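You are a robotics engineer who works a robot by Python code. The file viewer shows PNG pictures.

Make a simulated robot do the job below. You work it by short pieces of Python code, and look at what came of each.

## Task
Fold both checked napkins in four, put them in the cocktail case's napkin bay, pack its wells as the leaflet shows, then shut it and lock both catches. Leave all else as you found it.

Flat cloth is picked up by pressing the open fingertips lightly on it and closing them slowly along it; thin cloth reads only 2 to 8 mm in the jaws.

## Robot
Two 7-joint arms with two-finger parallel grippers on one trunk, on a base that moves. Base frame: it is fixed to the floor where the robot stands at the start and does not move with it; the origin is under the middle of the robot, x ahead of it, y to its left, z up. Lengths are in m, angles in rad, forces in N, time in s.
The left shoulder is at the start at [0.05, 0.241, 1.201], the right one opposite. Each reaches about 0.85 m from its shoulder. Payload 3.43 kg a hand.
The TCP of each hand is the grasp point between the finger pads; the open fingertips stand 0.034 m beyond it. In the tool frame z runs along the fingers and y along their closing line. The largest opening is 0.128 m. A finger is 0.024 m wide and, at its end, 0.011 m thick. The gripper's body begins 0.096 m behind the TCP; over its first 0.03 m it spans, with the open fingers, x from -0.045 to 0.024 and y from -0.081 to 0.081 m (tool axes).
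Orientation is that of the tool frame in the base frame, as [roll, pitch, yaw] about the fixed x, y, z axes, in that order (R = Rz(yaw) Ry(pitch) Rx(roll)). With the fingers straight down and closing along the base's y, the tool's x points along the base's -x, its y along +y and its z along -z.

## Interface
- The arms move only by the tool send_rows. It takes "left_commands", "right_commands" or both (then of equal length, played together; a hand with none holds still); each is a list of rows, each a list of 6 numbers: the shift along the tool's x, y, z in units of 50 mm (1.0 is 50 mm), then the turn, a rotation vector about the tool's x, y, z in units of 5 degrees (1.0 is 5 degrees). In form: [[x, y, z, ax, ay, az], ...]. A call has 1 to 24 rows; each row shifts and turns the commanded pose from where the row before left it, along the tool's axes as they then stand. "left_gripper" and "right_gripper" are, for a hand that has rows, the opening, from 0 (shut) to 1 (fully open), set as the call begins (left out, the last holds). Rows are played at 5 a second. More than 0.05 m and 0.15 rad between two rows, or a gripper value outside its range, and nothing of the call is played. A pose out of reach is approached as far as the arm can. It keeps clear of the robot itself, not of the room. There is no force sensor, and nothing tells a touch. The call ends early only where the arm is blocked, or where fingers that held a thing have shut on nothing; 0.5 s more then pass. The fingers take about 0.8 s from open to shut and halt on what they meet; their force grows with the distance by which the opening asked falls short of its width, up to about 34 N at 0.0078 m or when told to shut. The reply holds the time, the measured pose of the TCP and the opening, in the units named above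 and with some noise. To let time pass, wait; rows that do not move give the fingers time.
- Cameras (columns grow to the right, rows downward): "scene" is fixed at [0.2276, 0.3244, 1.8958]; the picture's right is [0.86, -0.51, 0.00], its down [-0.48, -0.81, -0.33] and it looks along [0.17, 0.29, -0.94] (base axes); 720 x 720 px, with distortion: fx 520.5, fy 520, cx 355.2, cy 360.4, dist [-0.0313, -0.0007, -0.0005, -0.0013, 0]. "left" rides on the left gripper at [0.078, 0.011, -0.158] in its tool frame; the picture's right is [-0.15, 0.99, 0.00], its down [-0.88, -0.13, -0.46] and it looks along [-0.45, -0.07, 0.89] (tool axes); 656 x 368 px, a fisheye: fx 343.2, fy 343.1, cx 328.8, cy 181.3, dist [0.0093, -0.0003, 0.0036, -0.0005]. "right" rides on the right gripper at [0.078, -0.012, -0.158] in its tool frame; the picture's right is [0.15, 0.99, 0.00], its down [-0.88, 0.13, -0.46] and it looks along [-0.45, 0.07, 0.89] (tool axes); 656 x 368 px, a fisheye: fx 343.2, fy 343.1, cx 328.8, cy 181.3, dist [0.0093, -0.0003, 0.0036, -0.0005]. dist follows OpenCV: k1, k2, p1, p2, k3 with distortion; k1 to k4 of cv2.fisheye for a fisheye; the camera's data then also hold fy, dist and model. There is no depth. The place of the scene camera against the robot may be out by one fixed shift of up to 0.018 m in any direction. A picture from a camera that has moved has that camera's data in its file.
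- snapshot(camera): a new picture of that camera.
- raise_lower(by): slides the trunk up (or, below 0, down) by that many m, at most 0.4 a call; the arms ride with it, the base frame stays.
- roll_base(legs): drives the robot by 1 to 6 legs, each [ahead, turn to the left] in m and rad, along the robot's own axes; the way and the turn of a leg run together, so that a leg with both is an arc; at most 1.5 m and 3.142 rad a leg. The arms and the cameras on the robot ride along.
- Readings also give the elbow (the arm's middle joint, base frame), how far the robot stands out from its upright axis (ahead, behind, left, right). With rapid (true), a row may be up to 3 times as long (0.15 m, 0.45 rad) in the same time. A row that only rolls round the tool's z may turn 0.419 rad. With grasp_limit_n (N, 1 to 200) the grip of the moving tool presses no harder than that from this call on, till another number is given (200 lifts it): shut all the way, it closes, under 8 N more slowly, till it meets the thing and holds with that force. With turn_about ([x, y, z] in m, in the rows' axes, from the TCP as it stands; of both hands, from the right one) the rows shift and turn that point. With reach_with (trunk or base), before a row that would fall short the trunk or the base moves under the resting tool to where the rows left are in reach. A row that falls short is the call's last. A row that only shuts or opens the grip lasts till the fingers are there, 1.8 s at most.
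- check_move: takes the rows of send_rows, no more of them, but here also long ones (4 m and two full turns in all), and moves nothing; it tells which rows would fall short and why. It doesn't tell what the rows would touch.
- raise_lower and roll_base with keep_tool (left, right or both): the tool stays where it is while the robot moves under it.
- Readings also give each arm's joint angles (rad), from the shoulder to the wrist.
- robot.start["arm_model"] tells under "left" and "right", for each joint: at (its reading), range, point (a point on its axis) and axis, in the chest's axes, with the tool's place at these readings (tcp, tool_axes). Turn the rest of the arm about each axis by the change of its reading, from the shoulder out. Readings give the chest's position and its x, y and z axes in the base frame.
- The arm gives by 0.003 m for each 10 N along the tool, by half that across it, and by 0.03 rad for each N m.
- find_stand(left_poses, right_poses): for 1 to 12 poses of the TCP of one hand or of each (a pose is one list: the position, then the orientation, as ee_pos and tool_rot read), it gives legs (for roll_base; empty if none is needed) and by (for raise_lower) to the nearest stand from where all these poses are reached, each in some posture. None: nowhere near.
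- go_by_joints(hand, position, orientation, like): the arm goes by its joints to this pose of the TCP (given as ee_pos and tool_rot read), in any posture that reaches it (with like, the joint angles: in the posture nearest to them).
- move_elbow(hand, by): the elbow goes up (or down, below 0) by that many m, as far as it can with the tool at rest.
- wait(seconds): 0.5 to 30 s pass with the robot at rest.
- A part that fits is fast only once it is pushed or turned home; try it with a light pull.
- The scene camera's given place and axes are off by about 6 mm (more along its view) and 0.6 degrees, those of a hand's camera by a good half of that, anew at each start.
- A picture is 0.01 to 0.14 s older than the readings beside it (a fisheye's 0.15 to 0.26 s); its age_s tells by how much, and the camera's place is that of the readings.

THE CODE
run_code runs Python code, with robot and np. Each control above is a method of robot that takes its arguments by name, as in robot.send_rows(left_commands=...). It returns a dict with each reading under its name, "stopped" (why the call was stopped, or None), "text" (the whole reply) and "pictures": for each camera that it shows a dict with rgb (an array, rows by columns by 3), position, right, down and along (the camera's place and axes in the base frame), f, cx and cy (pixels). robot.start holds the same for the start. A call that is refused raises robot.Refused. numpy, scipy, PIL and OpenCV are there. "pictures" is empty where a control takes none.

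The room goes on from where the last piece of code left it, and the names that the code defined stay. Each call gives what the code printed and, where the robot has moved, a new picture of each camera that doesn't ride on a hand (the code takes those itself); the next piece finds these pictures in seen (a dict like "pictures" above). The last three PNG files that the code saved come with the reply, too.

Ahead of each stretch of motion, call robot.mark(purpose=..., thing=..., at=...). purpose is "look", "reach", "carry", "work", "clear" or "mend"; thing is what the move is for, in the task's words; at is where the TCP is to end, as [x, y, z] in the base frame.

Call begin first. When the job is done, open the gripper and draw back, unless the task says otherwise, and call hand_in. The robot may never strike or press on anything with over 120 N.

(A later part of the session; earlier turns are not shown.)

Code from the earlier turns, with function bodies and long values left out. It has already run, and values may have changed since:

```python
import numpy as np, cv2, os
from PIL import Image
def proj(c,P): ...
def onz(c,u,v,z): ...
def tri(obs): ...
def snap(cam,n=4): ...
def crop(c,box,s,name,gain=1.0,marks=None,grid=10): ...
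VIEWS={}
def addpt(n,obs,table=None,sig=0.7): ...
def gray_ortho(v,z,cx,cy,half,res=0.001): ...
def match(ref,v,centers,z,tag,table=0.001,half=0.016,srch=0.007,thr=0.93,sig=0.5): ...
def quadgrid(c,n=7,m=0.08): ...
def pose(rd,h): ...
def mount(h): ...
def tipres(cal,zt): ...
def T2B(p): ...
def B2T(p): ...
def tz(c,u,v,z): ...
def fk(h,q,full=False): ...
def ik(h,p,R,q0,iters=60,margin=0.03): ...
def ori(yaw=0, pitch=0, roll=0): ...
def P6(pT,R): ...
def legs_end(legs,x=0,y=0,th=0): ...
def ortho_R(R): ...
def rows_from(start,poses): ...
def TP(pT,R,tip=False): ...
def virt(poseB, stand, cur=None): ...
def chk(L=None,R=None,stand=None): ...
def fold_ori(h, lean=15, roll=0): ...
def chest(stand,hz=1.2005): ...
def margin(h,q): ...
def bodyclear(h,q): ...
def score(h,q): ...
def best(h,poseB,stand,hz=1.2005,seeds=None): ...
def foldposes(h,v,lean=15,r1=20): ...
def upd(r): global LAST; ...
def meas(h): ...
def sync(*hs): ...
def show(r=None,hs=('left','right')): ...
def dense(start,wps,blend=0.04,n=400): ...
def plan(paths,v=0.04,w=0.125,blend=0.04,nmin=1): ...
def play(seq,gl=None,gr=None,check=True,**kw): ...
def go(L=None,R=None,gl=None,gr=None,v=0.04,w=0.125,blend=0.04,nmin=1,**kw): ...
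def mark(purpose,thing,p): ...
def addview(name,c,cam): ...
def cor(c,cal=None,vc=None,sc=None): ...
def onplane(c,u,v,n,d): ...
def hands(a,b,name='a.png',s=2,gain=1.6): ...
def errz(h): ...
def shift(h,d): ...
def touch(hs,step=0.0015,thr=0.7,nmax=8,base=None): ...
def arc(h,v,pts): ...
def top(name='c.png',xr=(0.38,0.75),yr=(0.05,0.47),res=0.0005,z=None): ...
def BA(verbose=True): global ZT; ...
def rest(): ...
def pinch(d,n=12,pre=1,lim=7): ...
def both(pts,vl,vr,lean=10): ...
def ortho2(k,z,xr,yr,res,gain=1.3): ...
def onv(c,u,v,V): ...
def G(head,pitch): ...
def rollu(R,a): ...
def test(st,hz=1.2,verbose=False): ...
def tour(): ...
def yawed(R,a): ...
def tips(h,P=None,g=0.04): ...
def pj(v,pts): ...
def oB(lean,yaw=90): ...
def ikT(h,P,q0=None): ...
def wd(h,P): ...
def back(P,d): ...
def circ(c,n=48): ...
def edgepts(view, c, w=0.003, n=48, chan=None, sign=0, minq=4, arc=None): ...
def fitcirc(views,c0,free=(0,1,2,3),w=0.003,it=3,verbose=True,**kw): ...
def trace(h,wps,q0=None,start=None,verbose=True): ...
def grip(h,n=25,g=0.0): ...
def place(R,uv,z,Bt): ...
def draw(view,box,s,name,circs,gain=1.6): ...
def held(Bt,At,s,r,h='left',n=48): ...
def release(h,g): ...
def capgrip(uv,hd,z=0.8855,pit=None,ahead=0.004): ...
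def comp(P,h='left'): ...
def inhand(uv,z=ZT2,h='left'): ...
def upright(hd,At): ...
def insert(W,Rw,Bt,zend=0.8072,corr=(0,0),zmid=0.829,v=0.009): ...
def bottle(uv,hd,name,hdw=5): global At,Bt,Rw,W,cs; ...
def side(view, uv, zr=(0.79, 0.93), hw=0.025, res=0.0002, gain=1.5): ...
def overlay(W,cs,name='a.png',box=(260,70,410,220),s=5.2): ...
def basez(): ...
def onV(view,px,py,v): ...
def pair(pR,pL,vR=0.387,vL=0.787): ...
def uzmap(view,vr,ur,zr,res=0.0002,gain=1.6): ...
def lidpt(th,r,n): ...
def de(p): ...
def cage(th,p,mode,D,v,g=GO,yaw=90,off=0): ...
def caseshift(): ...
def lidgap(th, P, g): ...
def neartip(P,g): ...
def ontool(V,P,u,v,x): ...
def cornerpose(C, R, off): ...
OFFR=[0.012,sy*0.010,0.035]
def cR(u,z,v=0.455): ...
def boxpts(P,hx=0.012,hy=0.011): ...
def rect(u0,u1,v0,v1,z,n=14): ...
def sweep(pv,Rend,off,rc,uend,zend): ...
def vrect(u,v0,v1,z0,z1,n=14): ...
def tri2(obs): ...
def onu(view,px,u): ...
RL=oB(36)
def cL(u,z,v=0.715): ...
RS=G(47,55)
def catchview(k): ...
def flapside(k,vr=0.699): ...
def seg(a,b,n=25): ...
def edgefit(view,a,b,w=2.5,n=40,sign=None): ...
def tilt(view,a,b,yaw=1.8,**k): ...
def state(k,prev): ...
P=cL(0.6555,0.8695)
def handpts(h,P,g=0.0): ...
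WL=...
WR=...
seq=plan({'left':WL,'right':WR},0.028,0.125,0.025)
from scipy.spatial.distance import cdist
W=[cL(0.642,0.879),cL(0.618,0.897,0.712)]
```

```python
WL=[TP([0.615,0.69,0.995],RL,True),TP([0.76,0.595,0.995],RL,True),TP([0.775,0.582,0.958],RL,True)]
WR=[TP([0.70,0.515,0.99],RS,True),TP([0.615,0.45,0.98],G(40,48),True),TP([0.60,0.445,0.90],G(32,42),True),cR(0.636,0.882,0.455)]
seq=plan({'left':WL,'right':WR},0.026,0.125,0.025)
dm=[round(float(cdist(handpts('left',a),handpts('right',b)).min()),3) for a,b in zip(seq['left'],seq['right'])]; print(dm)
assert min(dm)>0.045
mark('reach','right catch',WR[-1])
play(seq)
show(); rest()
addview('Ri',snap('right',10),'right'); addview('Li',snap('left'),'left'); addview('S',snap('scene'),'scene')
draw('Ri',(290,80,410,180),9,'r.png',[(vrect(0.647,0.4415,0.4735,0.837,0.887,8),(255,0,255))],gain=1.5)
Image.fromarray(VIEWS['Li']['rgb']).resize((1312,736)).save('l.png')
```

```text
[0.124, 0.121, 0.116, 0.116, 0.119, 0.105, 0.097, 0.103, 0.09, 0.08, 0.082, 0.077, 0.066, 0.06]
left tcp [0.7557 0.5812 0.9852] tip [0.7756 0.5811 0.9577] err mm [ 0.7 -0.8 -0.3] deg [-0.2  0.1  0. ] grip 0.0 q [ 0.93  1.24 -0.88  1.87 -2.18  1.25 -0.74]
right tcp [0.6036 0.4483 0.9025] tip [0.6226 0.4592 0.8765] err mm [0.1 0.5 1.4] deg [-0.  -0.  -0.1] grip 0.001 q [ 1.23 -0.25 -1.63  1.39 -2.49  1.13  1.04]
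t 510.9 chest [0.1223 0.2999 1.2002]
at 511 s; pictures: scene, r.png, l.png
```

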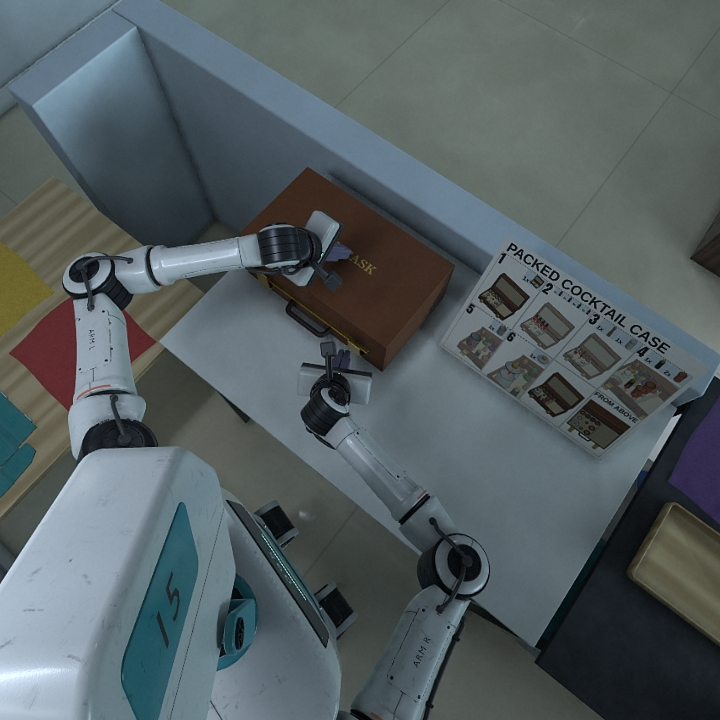

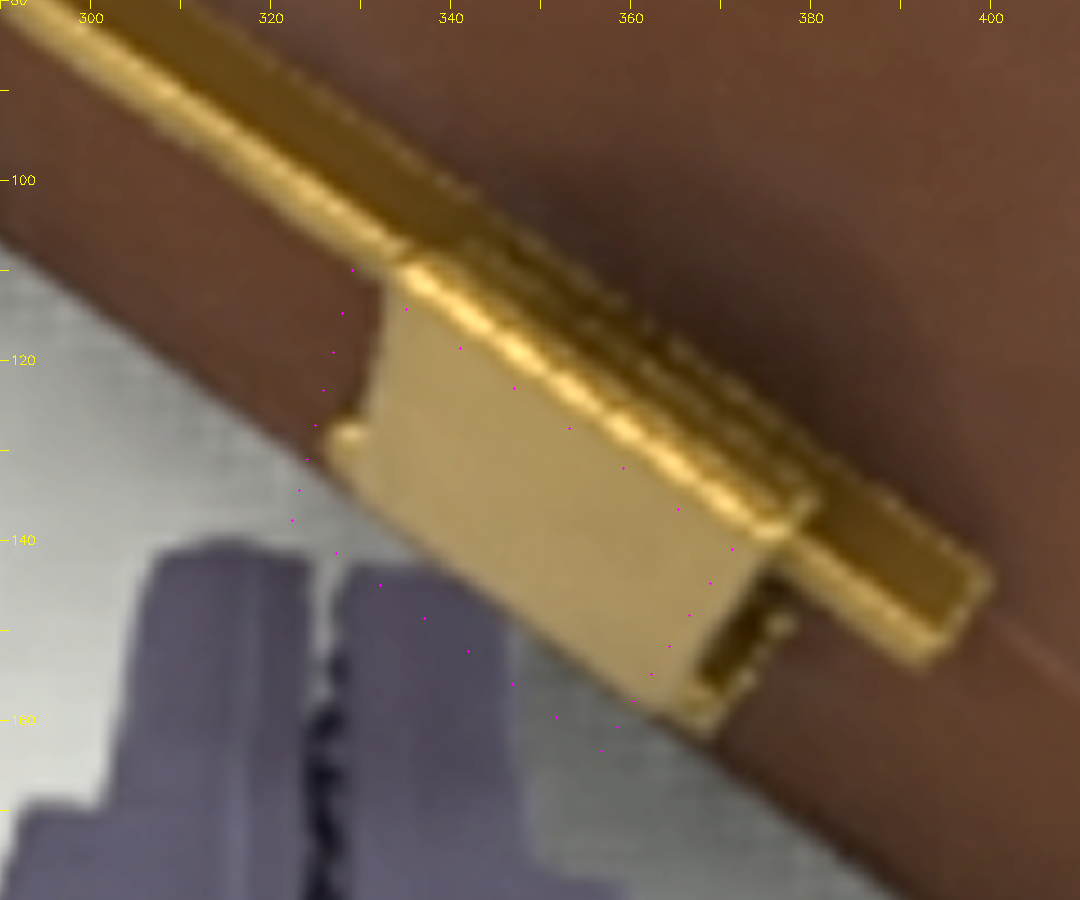

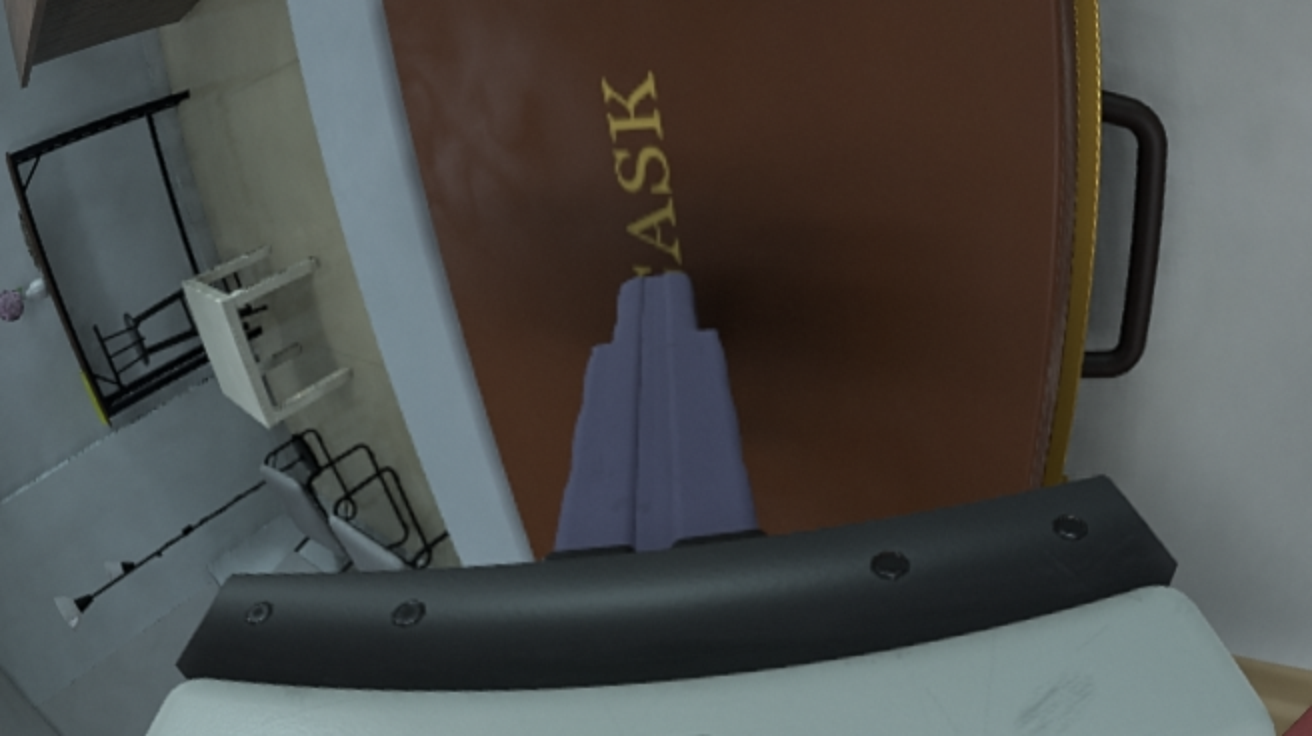

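```python
def rstate(k):
    show(); rest()
    print('corner',B2T(meas('right')[0]+meas('right')[1]@OFFR).round(4))
    addview('Rk'+k,snap('right',10),'right'); addview('S',snap('scene'),'scene')
    a=crop(VIEWS['Rf'],(300,100,400,190),8,None,1.5); b=crop(VIEWS['Rk'+k],(300,105,400,195),8,None,1.5)
    Image.fromarray(np.hstack([a,b])).save('r.png'); caseshift()
Ls=[TP([0.775,0.582,z],RL,True) for z in(0.953,0.947,0.943,0.942,0.942,0.942,0.942,0.942)]
Rs=[cR(u,z,0.4535) for u,z in((0.640,0.881),(0.645,0.880),(0.649,0.880),(0.6515,0.879),(0.654,0.8775),(0.6565,0.876),(0.659,0.8745),(0.661,0.8735))]
mark('work','right catch',Rs[-1])
play({'left':Ls,'right':Rs})
rstate('A')
```

```text
left tcp [0.755  0.5816 0.981 ] tip [0.7756 0.5815 0.9539] err mm [-0.  -0.4 11.5] deg [-0.2 -1.3  0.1] grip 0.0 q [ 0.9   1.25 -0.89  1.87 -2.22  1.22 -0.72]
right tcp [0.62   0.4476 0.8986] tip [0.6389 0.4587 0.8726] err mm [-8.6  1.3  6. ] deg [ 0.2 -0.   0.1] grip 0.0005 q [ 1.23 -0.26 -1.62  1.31 -2.46  1.07  0.98]
t 513.5 chest [0.119  0.2989 1.2002]
corner [0.6524 0.4556 0.8782]
case shift mm [([2.5, 18.3], 0.49), ([-21.5, -0.6], -0.09), ([9.5, -0.3], 0.98)]
at 514 s; pictures: scene, r.png
```

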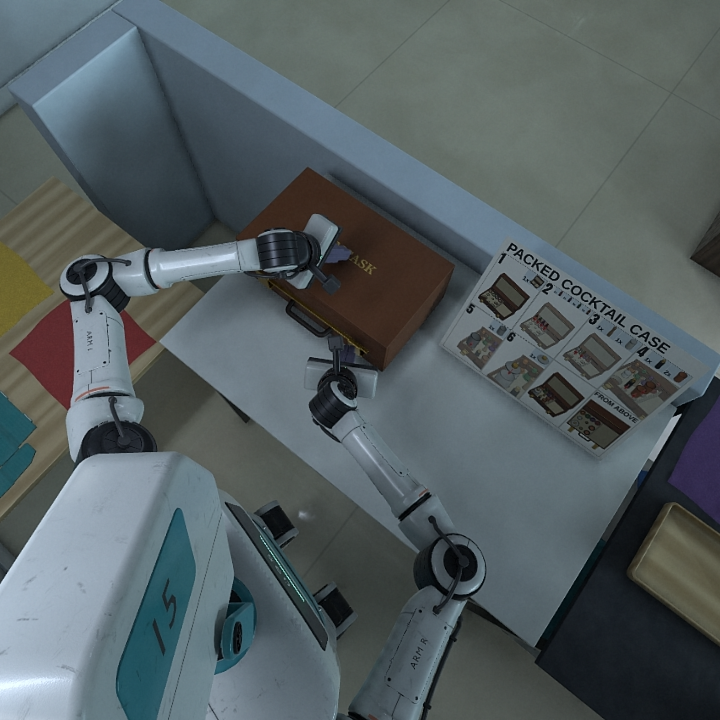

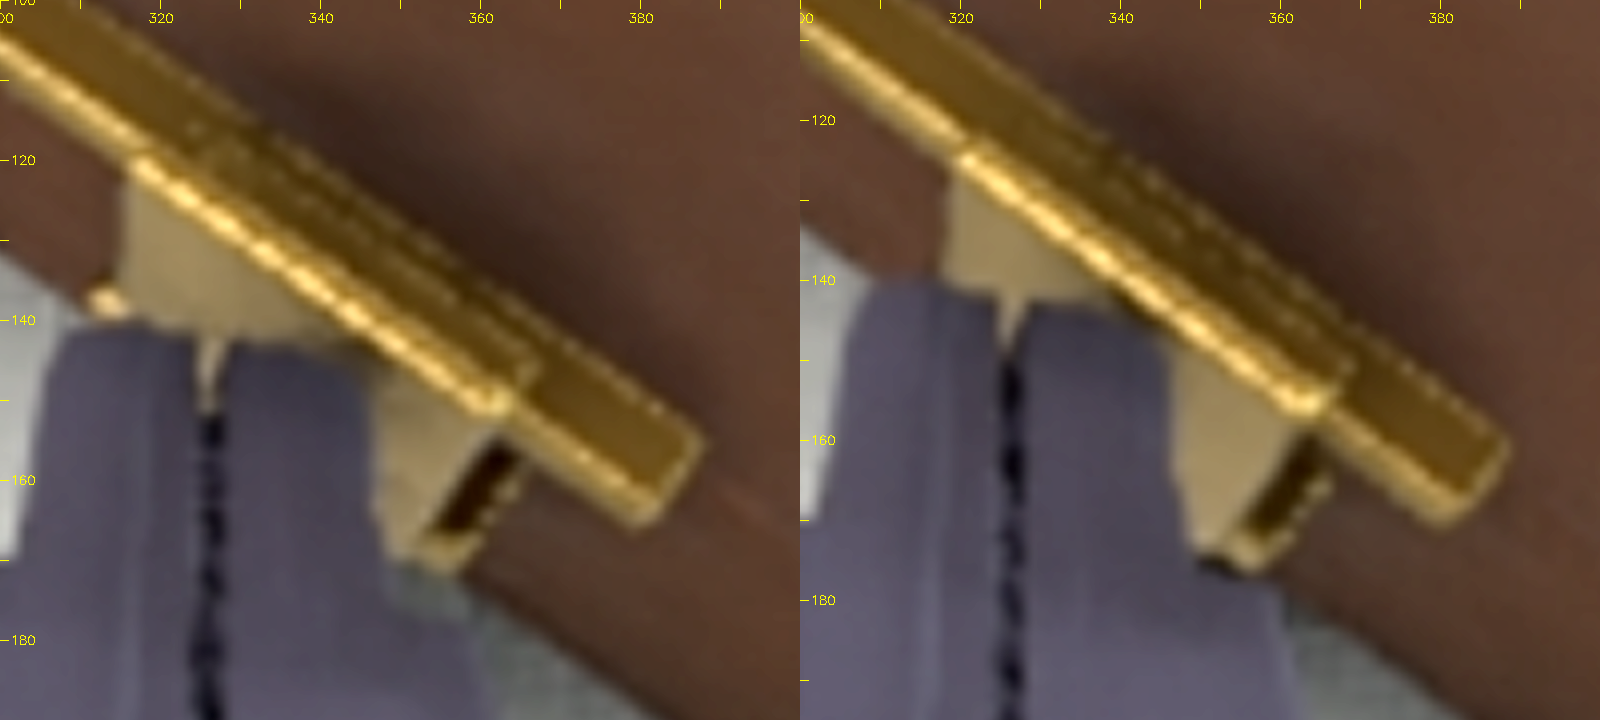

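```python
P=cR(0.6655,0.8715,0.4535); mark('work','right catch',P)
go(R=P,v=0.0025)
rstate('B')
```

```text
left tcp [0.7576 0.5823 0.981 ] tip [0.7783 0.5824 0.954 ] err mm [ 2.6  0.3 11.5] deg [-0.2 -1.5  0.3] grip 0.0 q [ 0.9   1.25 -0.88  1.87 -2.22  1.22 -0.72]
right tcp [0.6248 0.4489 0.8944] tip [0.6435 0.4601 0.8682] err mm [-8.2  2.6  3.8] deg [0.3 0.5 0.4] grip 0.0 q [ 1.22 -0.27 -1.62  1.28 -2.45  1.05  0.96]
t 514.8 chest [0.1203 0.2993 1.2001]
corner [0.657  0.4564 0.8751]
case shift mm [([7.9, 18.4], 0.48), ([-23.6, -6.2], -0.06), ([12.6, -0.4], 0.98)]
at 515 s; pictures: scene, r.png
```

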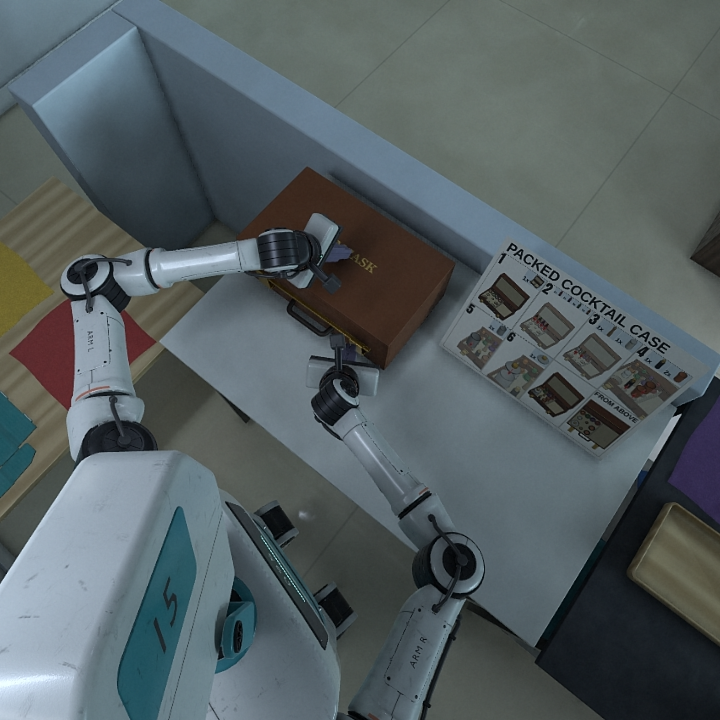

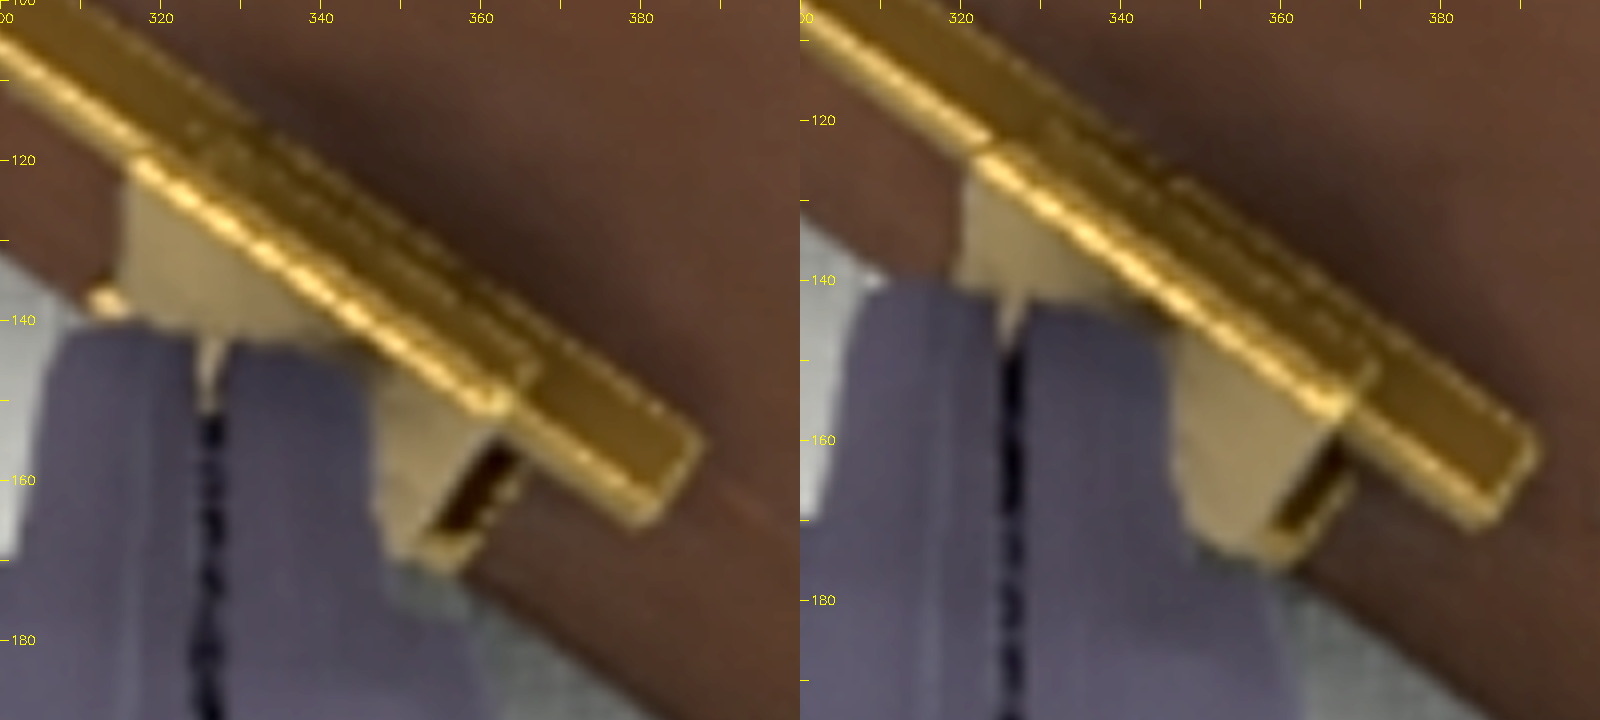

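```python
Ls=[TP([u,0.582,z],RL,True) for u,z in((0.776,0.941),(0.776,0.940),(0.776,0.939),(0.776,0.939),(0.7755,0.939),(0.7745,0.939),(0.7735,0.939),(0.7725,0.939),(0.772,0.939))]
Rs=[cR(u,z,0.455) for u,z in((0.657,0.874),(0.652,0.879),(0.652,0.882),(0.6555,0.882),(0.659,0.881),(0.6625,0.880),(0.666,0.879),(0.669,0.878),(0.6705,0.8775))]
mark('work','right catch',Rs[-1])
play({'left':Ls,'right':Rs})
rstate('C')
```

```text
left tcp [0.7571 0.5823 0.9806] tip [0.7783 0.5822 0.954 ] err mm [ 5.1  0.3 14.1] deg [-0.3 -2.4  0.2] grip 0.0 q [ 0.89  1.26 -0.89  1.88 -2.24  1.2  -0.7 ]
right tcp [0.6257 0.452  0.8986] tip [0.644  0.4632 0.8723] err mm [-12.4   4.2   2. ] deg [0.2 1.  0.7] grip 0.0 q [ 1.23 -0.28 -1.61  1.26 -2.42  1.06  0.93]
t 517.4 chest [0.1199 0.2993 1.2001]
corner [0.6577 0.4597 0.8789]
case shift mm [([-6.6, -9.3], 0.47), ([-18.2, -14.6], -0.07), ([13.2, -1.7], 0.98)]
at 518 s; pictures: scene, r.png
```

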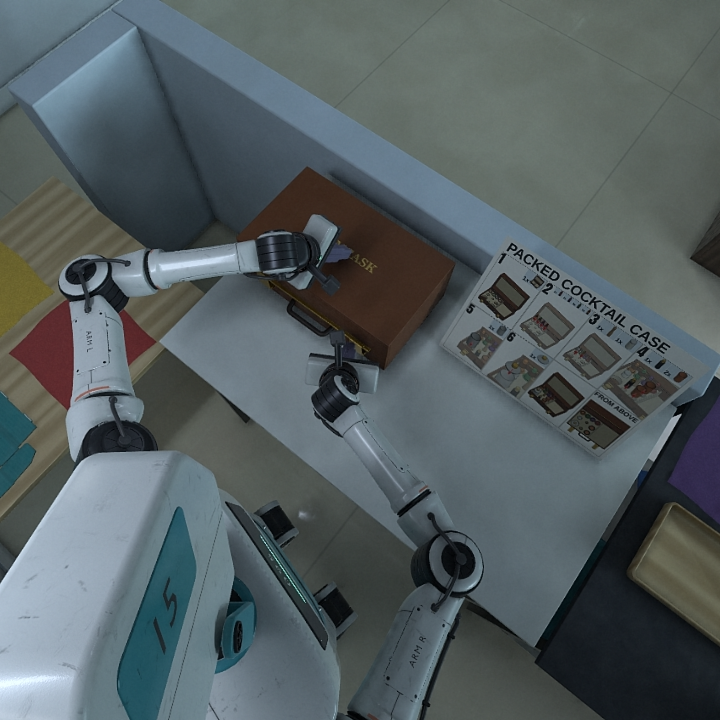

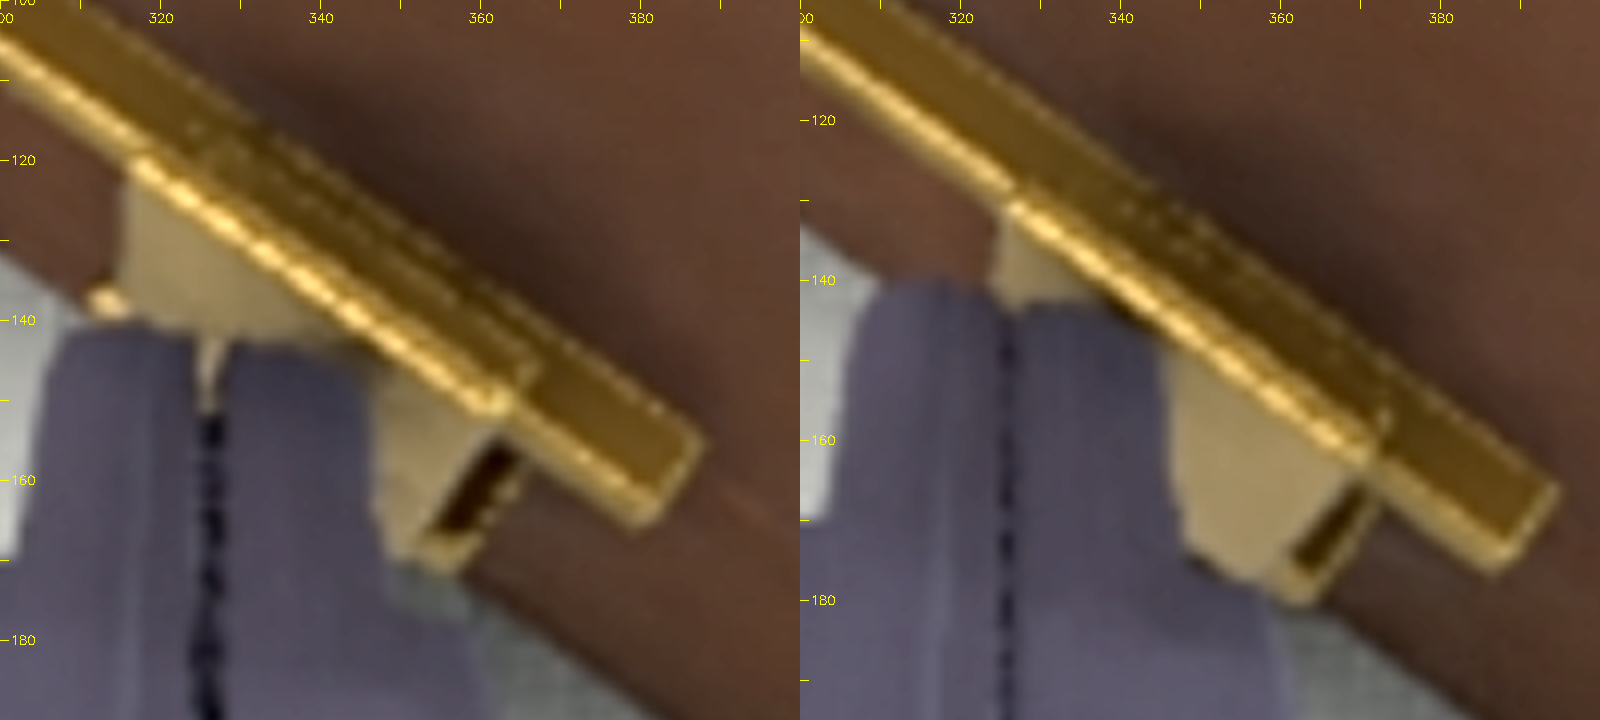

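```python
Ls=[TP([u,0.582,0.939],RL,True) for u in(0.7717,0.7714,0.771)]
Rs=[cR(u,z,v) for u,z,v in((0.672,0.8778,0.454),(0.674,0.878,0.4525),(0.6755,0.878,0.4515))]
mark('work','right catch',Rs[-1])
play({'left':Ls,'right':Rs})
rstate('D')
```

```text
left tcp [0.7574 0.5825 0.9806] tip [0.7786 0.5823 0.954 ] err mm [ 6.4  0.5 14.1] deg [-0.4 -2.6  0.1] grip 0.0 q [ 0.89  1.26 -0.88  1.88 -2.24  1.19 -0.7 ]
right tcp [0.6291 0.4502 0.8996] tip [0.6472 0.4617 0.8732] err mm [-14.    5.9   2.5] deg [0.4 1.3 1. ] grip 0.0 q [ 1.23 -0.27 -1.6   1.25 -2.41  1.04  0.92]
t 519.0 chest [0.1201 0.2992 1.2002]
corner [0.6611 0.4582 0.8797]
case shift mm [([-17.3, 2.1], 0.46), ([-19.1, 6.0], -0.08), ([13.2, -1.7], 0.98)]
at 520 s; pictures: scene, r.png
```

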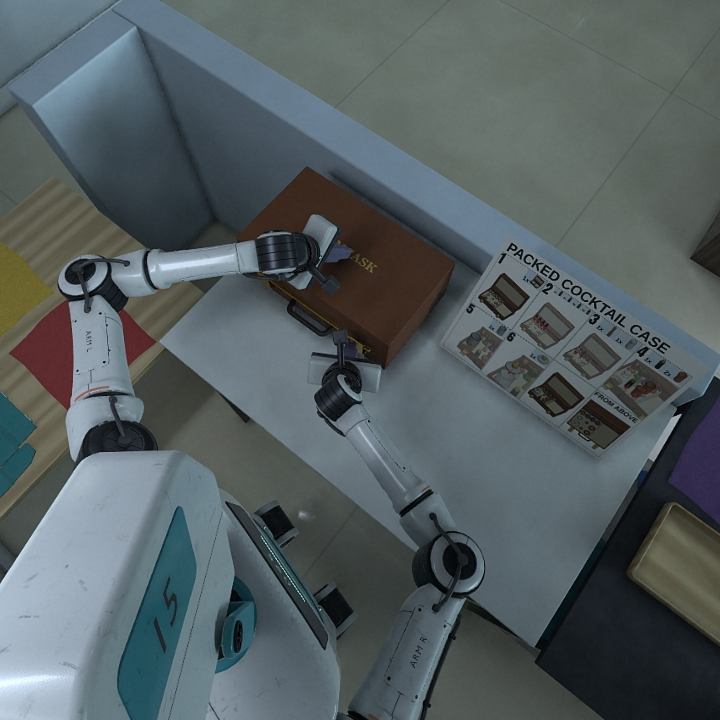

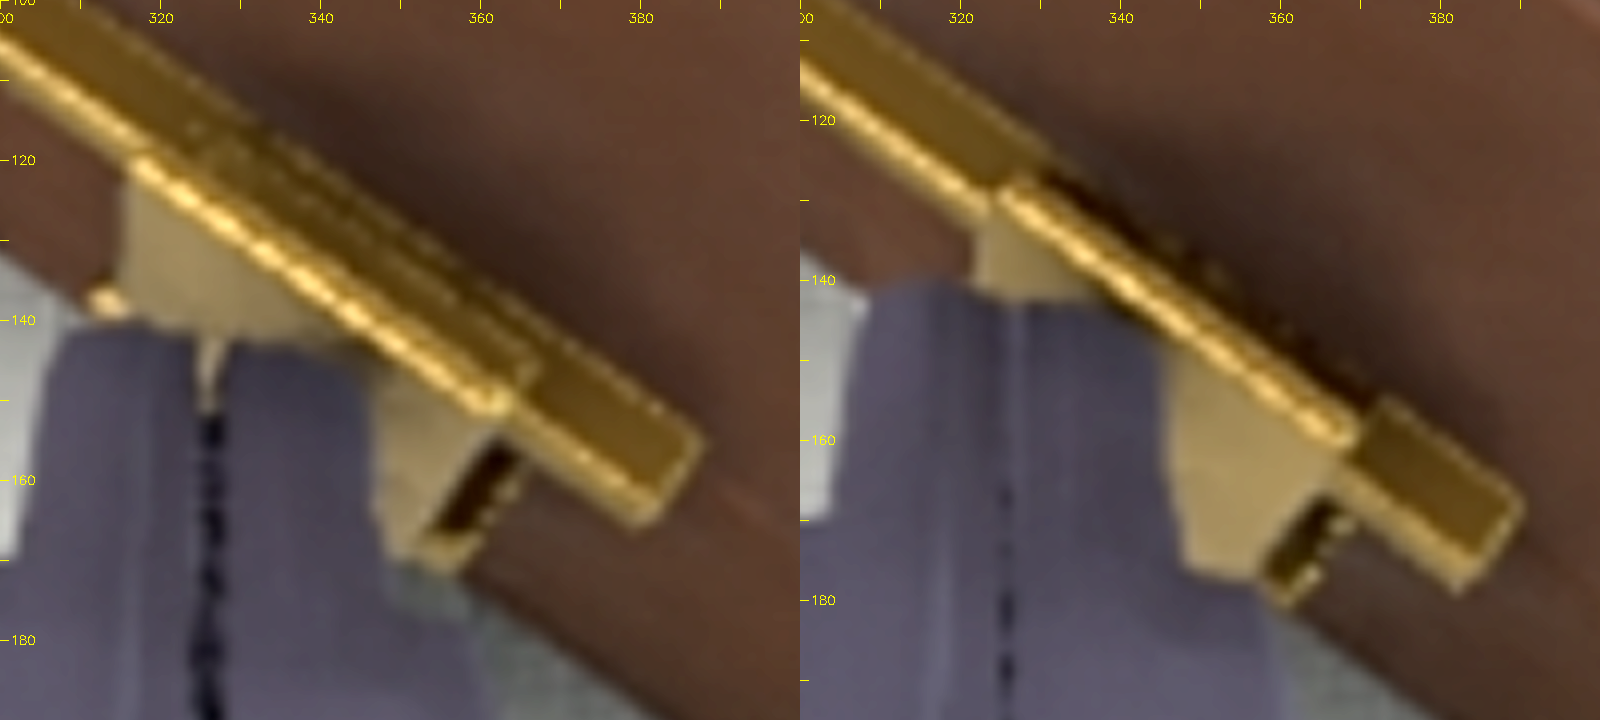

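```python
Ls=[TP([u,0.582,z],RL,True) for u,z in((0.7735,0.940),(0.777,0.943),(0.777,0.954),(0.772,0.972),(0.760,0.990),(0.748,0.998))]
Rs=[cR(u,z,v) for u,z,v in((0.669,0.8785,0.4535),(0.659,0.879,0.457),(0.646,0.883,0.454),(0.631,0.891,0.447),(0.617,0.900,0.438),(0.609,0.905,0.433))]
mark('clear','right catch',Rs[-1])
play({'left':Ls,'right':Rs})
show(); rest()
addview('Rz',snap('right',10),'right'); addview('S',snap('scene'),'scene')
a=crop(VIEWS['Rg2'],(315,75,405,155),8,None,1.5); b=crop(VIEWS['Rz'],(315,55,405,135),8,None,1.5)
Image.fromarray(np.hstack([a,b])).save('r.png'); caseshift()
Image.fromarray(VIEWS['Rz']['rgb']).resize((1312,736)).save('m.png')
```

```text
left tcp [0.7288 0.5819 1.0264] tip [0.7488 0.5818 0.9989] err mm [ 0.8 -0.1  0.9] deg [-0.2 -0.   0.1] grip 0.0 q [ 0.97  1.31 -0.83  1.98 -2.11  1.35 -0.72]
right tcp [0.5767 0.4263 0.9256] tip [0.5957 0.4372 0.8996] err mm [0.2 0.5 1.5] deg [ 0.1 -0.1 -0.1] grip 0.001 q [ 1.26 -0.16 -1.62  1.6  -2.48  1.22  1.11]
t 521.2 chest [0.1225 0.2999 1.2005]
case shift mm [([25.7, 11.8], 0.29), ([-15.3, 16.3], -0.09), ([13.2, -1.7], 0.98)]
at 522 s; pictures: scene, r.png, m.png
```

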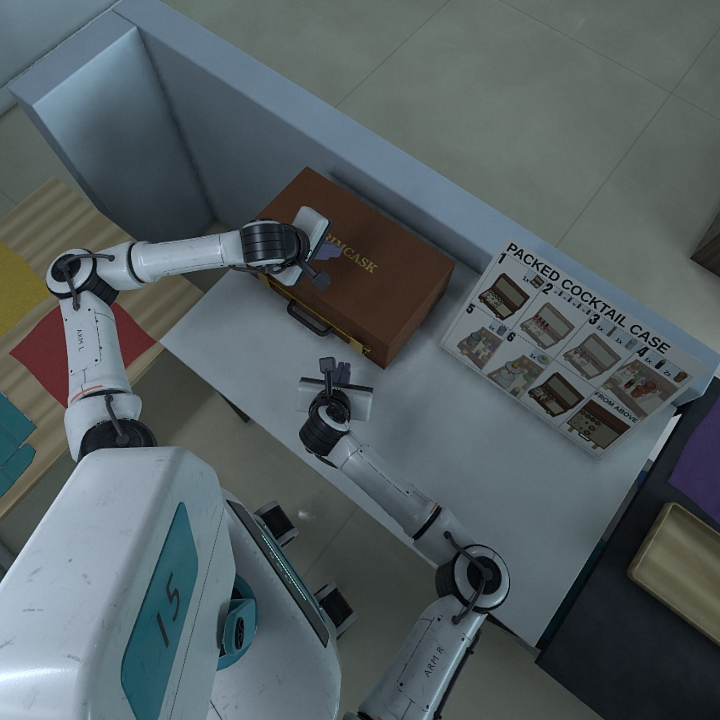

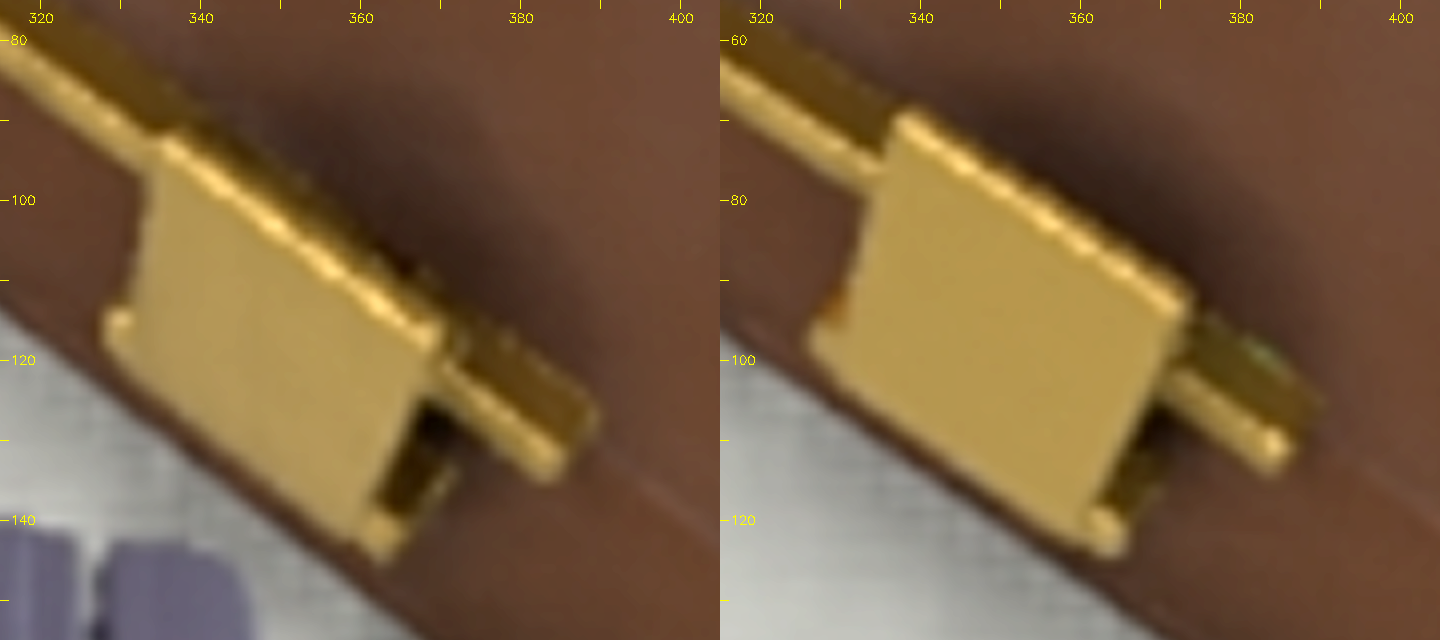

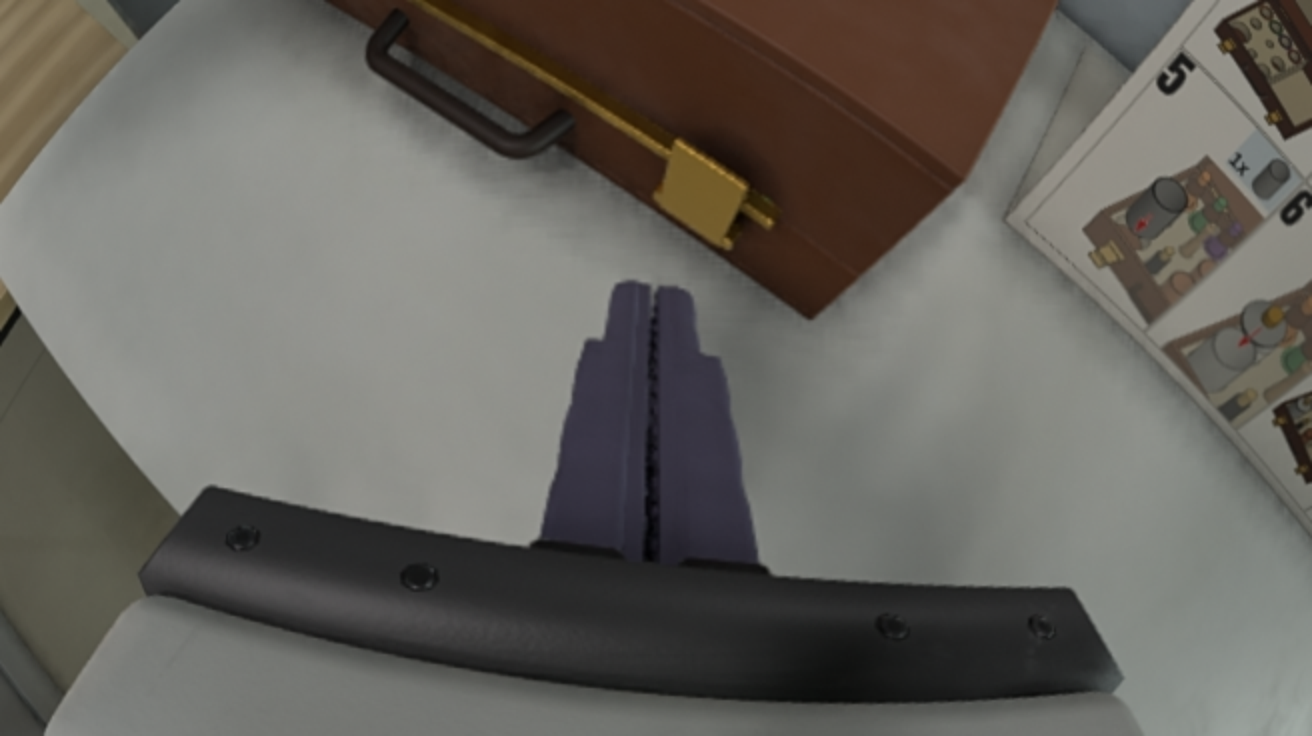

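```python
for nm,a,b in [('flap top R',(367.7,158.7),(372,93)),('flap top L',(326.3,128.7),(338,70)),('lip top front',(383.3,175.5),(384.3,110.3)),('block top front R',(361,177.3),(363.3,120))]:
    print(nm,tri2([('RkD',a),('Rz',b)]))
print('right flap left edge tilt now',tilt('Rz',(335.7,72),(331,93),yaw=1.5,w=1.8),'before',tilt('Rg2',(333.3,98),(331.3,112),yaw=1.8,w=1.8))
names=['Lt','Lu','Lv','Lw','La0','La1']
for n in names: print(n,B2T(cor(n)['position']).round(3),B2T(cor(n)['along']).round(2))
rows=[np.hstack([cv2.putText((255*((VIEWS[n]['rgb']/255.)*1.3).clip(0,1)).astype(np.uint8).copy(),n,(5,20),0,0.7,(255,255,0),2) for n in names[i:i+2]]) for i in(0,2,4)]
Image.fromarray(np.vstack(rows)).save('m.png')
print([k for k in VIEWS])
```

```text
flap top R (array([0.66  , 0.4396, 0.8878]), [0.37, 0.37])
flap top L (array([0.6591, 0.4694, 0.8881]), [0.23, 0.23])
lip top front (array([0.6627, 0.4259, 0.873 ]), [0.5, 0.5])
block top front R (array([0.6632, 0.4366, 0.8364]), [0.94, 0.94])
right flap left edge tilt now (-1.15, 0.44) before (4.54, 0.18)
Lt [0.598 0.601 1.124] [-0.24  0.11 -0.96]
Lu [0.584 0.708 1.138] [-0.26  0.07 -0.96]
Lv [0.734 0.72  1.133] [-0.26  0.07 -0.96]
Lw [0.57  0.509 1.075] [-0.31  0.12 -0.94]
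La0 [0.759 0.724 1.118] [-0.31  0.07 -0.95]
La1 [0.762 0.724 1.125] [-0.32  0.07 -0.94]
['S0', 'L0', 'R0', 'L1', 'L2', 'R2', 'L3', 'R3', 'L4', 'R4', 'S', 'L5', 'R5', 'S5', 'L6', 'R6', 'L7', 'R7', 'L8', 'Lg', 'Rg', 'L9', 'S9', 'La', 'Ra', 'Lb0', 'Rb0', 'Lb1', 'Lb2', 'Lr', 'Lc1', 'Lh', 'Lp', 'Lo', 'Lm', 'Ls', 'Lk', 'Lk2', 'Lt', 'Lu', 'Lv', 'Lw', 'Sa', 'La0', 'Sb', 'La1', 'Ld', 'Rd', 'Le', 'Le2', 'Re', 'Rf', 'Rg2', 'Lf', 'Lg2', 'Rh', 'LcA', 'RcA', 'LcB', 'RcB', 'LcC', 'RcC', 'LcD', 'RcD', 'LcE', 'RcE', 'LcF', 'RcF', 'Ri', 'Li', 'RkA', 'RkB', 'RkC', 'RkD', 'Rz']
at 522 s; pictures: m.png
```

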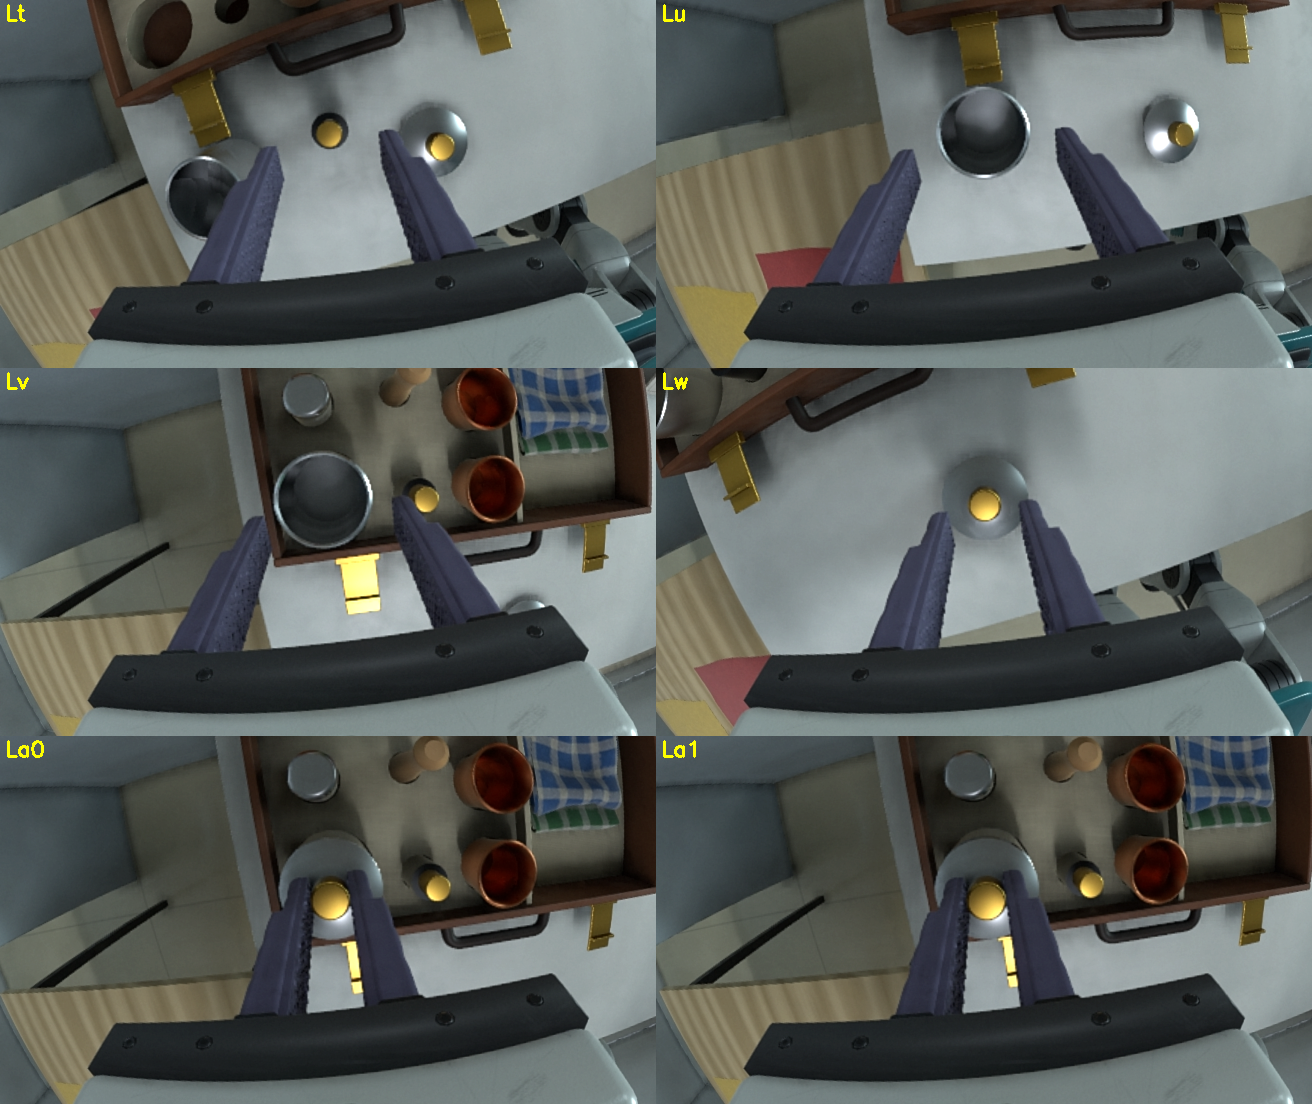

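```python
WL=[TP([0.70,0.595,1.03],RL,True),TP([0.56,0.66,1.02],RL,True)]
WR=[TP([0.52,0.30,0.97],G(32,36),True)]
seq=plan({'left':WL,'right':WR},0.035,0.125,0.04)
print(min(float(cdist(handpts('left',a,0.1),handpts('right',b,0.1)).min()) for a,b in zip(seq['left'],seq['right'])))
trace('left',WL); trace('right',WR)
mark('clear','cocktail case',WL[-1])
play(seq,gl=0.1,gr=0.1)
show(); rest()
addview('Lz',snap('left',8),'left'); addview('Rz2',snap('right',8),'right'); addview('S',snap('scene'),'scene')
caseshift()
Image.fromarray(np.vstack([cv2.resize((255*((VIEWS[n]['rgb']/255.)*1.3).clip(0,1)).astype(np.uint8),(1312,736),interpolation=cv2.INTER_CUBIC) for n in('Lz','Rz2')])).save('m.png')
Image.fromarray(np.hstack([VIEWS['S0']['rgb'],VIEWS['S']['rgb']])).save('s.png')
```

```text
0.07948958861417078
max e 0.0085 end q [ 1.09  2.2  -1.09  2.48 -1.73  0.9  -0.84] qmin [ 0.95  1.31 -1.09  1.99 -2.11  0.9  -0.84] elbow [0.149 0.81  1.287] wrist [0.409 0.667 1.241]
max e 0.0000 end q [ 1.39  0.28 -1.47  2.18 -2.24  1.41  1.09] qmin [ 1.26 -0.16 -1.62  1.6  -2.48  1.22  1.09] elbow [ 0.388 -0.082  1.148] wrist [0.385 0.216 1.188]
left tcp [0.5425 0.6601 1.0482] tip [0.5624 0.66   1.0206] err mm [2.5 0.1 0.7] deg [-0.1  0.2 -0. ] grip 0.1003 q [ 1.07  2.21 -1.08  2.51 -1.76  0.89 -0.79]
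right tcp [0.5025 0.2897 0.9981] tip [0.5195 0.3004 0.9707] err mm [-0.5  0.2  0.6] deg [ 0.3 -0.2  0.1] grip 0.0998 q [ 1.4   0.28 -1.47  2.19 -2.24  1.41  1.1 ]
t 524.0 chest [0.1223 0.2999 1.2002]
case shift mm [([22.2, 2.4], 0.63), ([-24.0, -7.1], -0.15), ([13.2, -1.7], 0.98)]
at 525 s; pictures: scene, m.png, s.png
```

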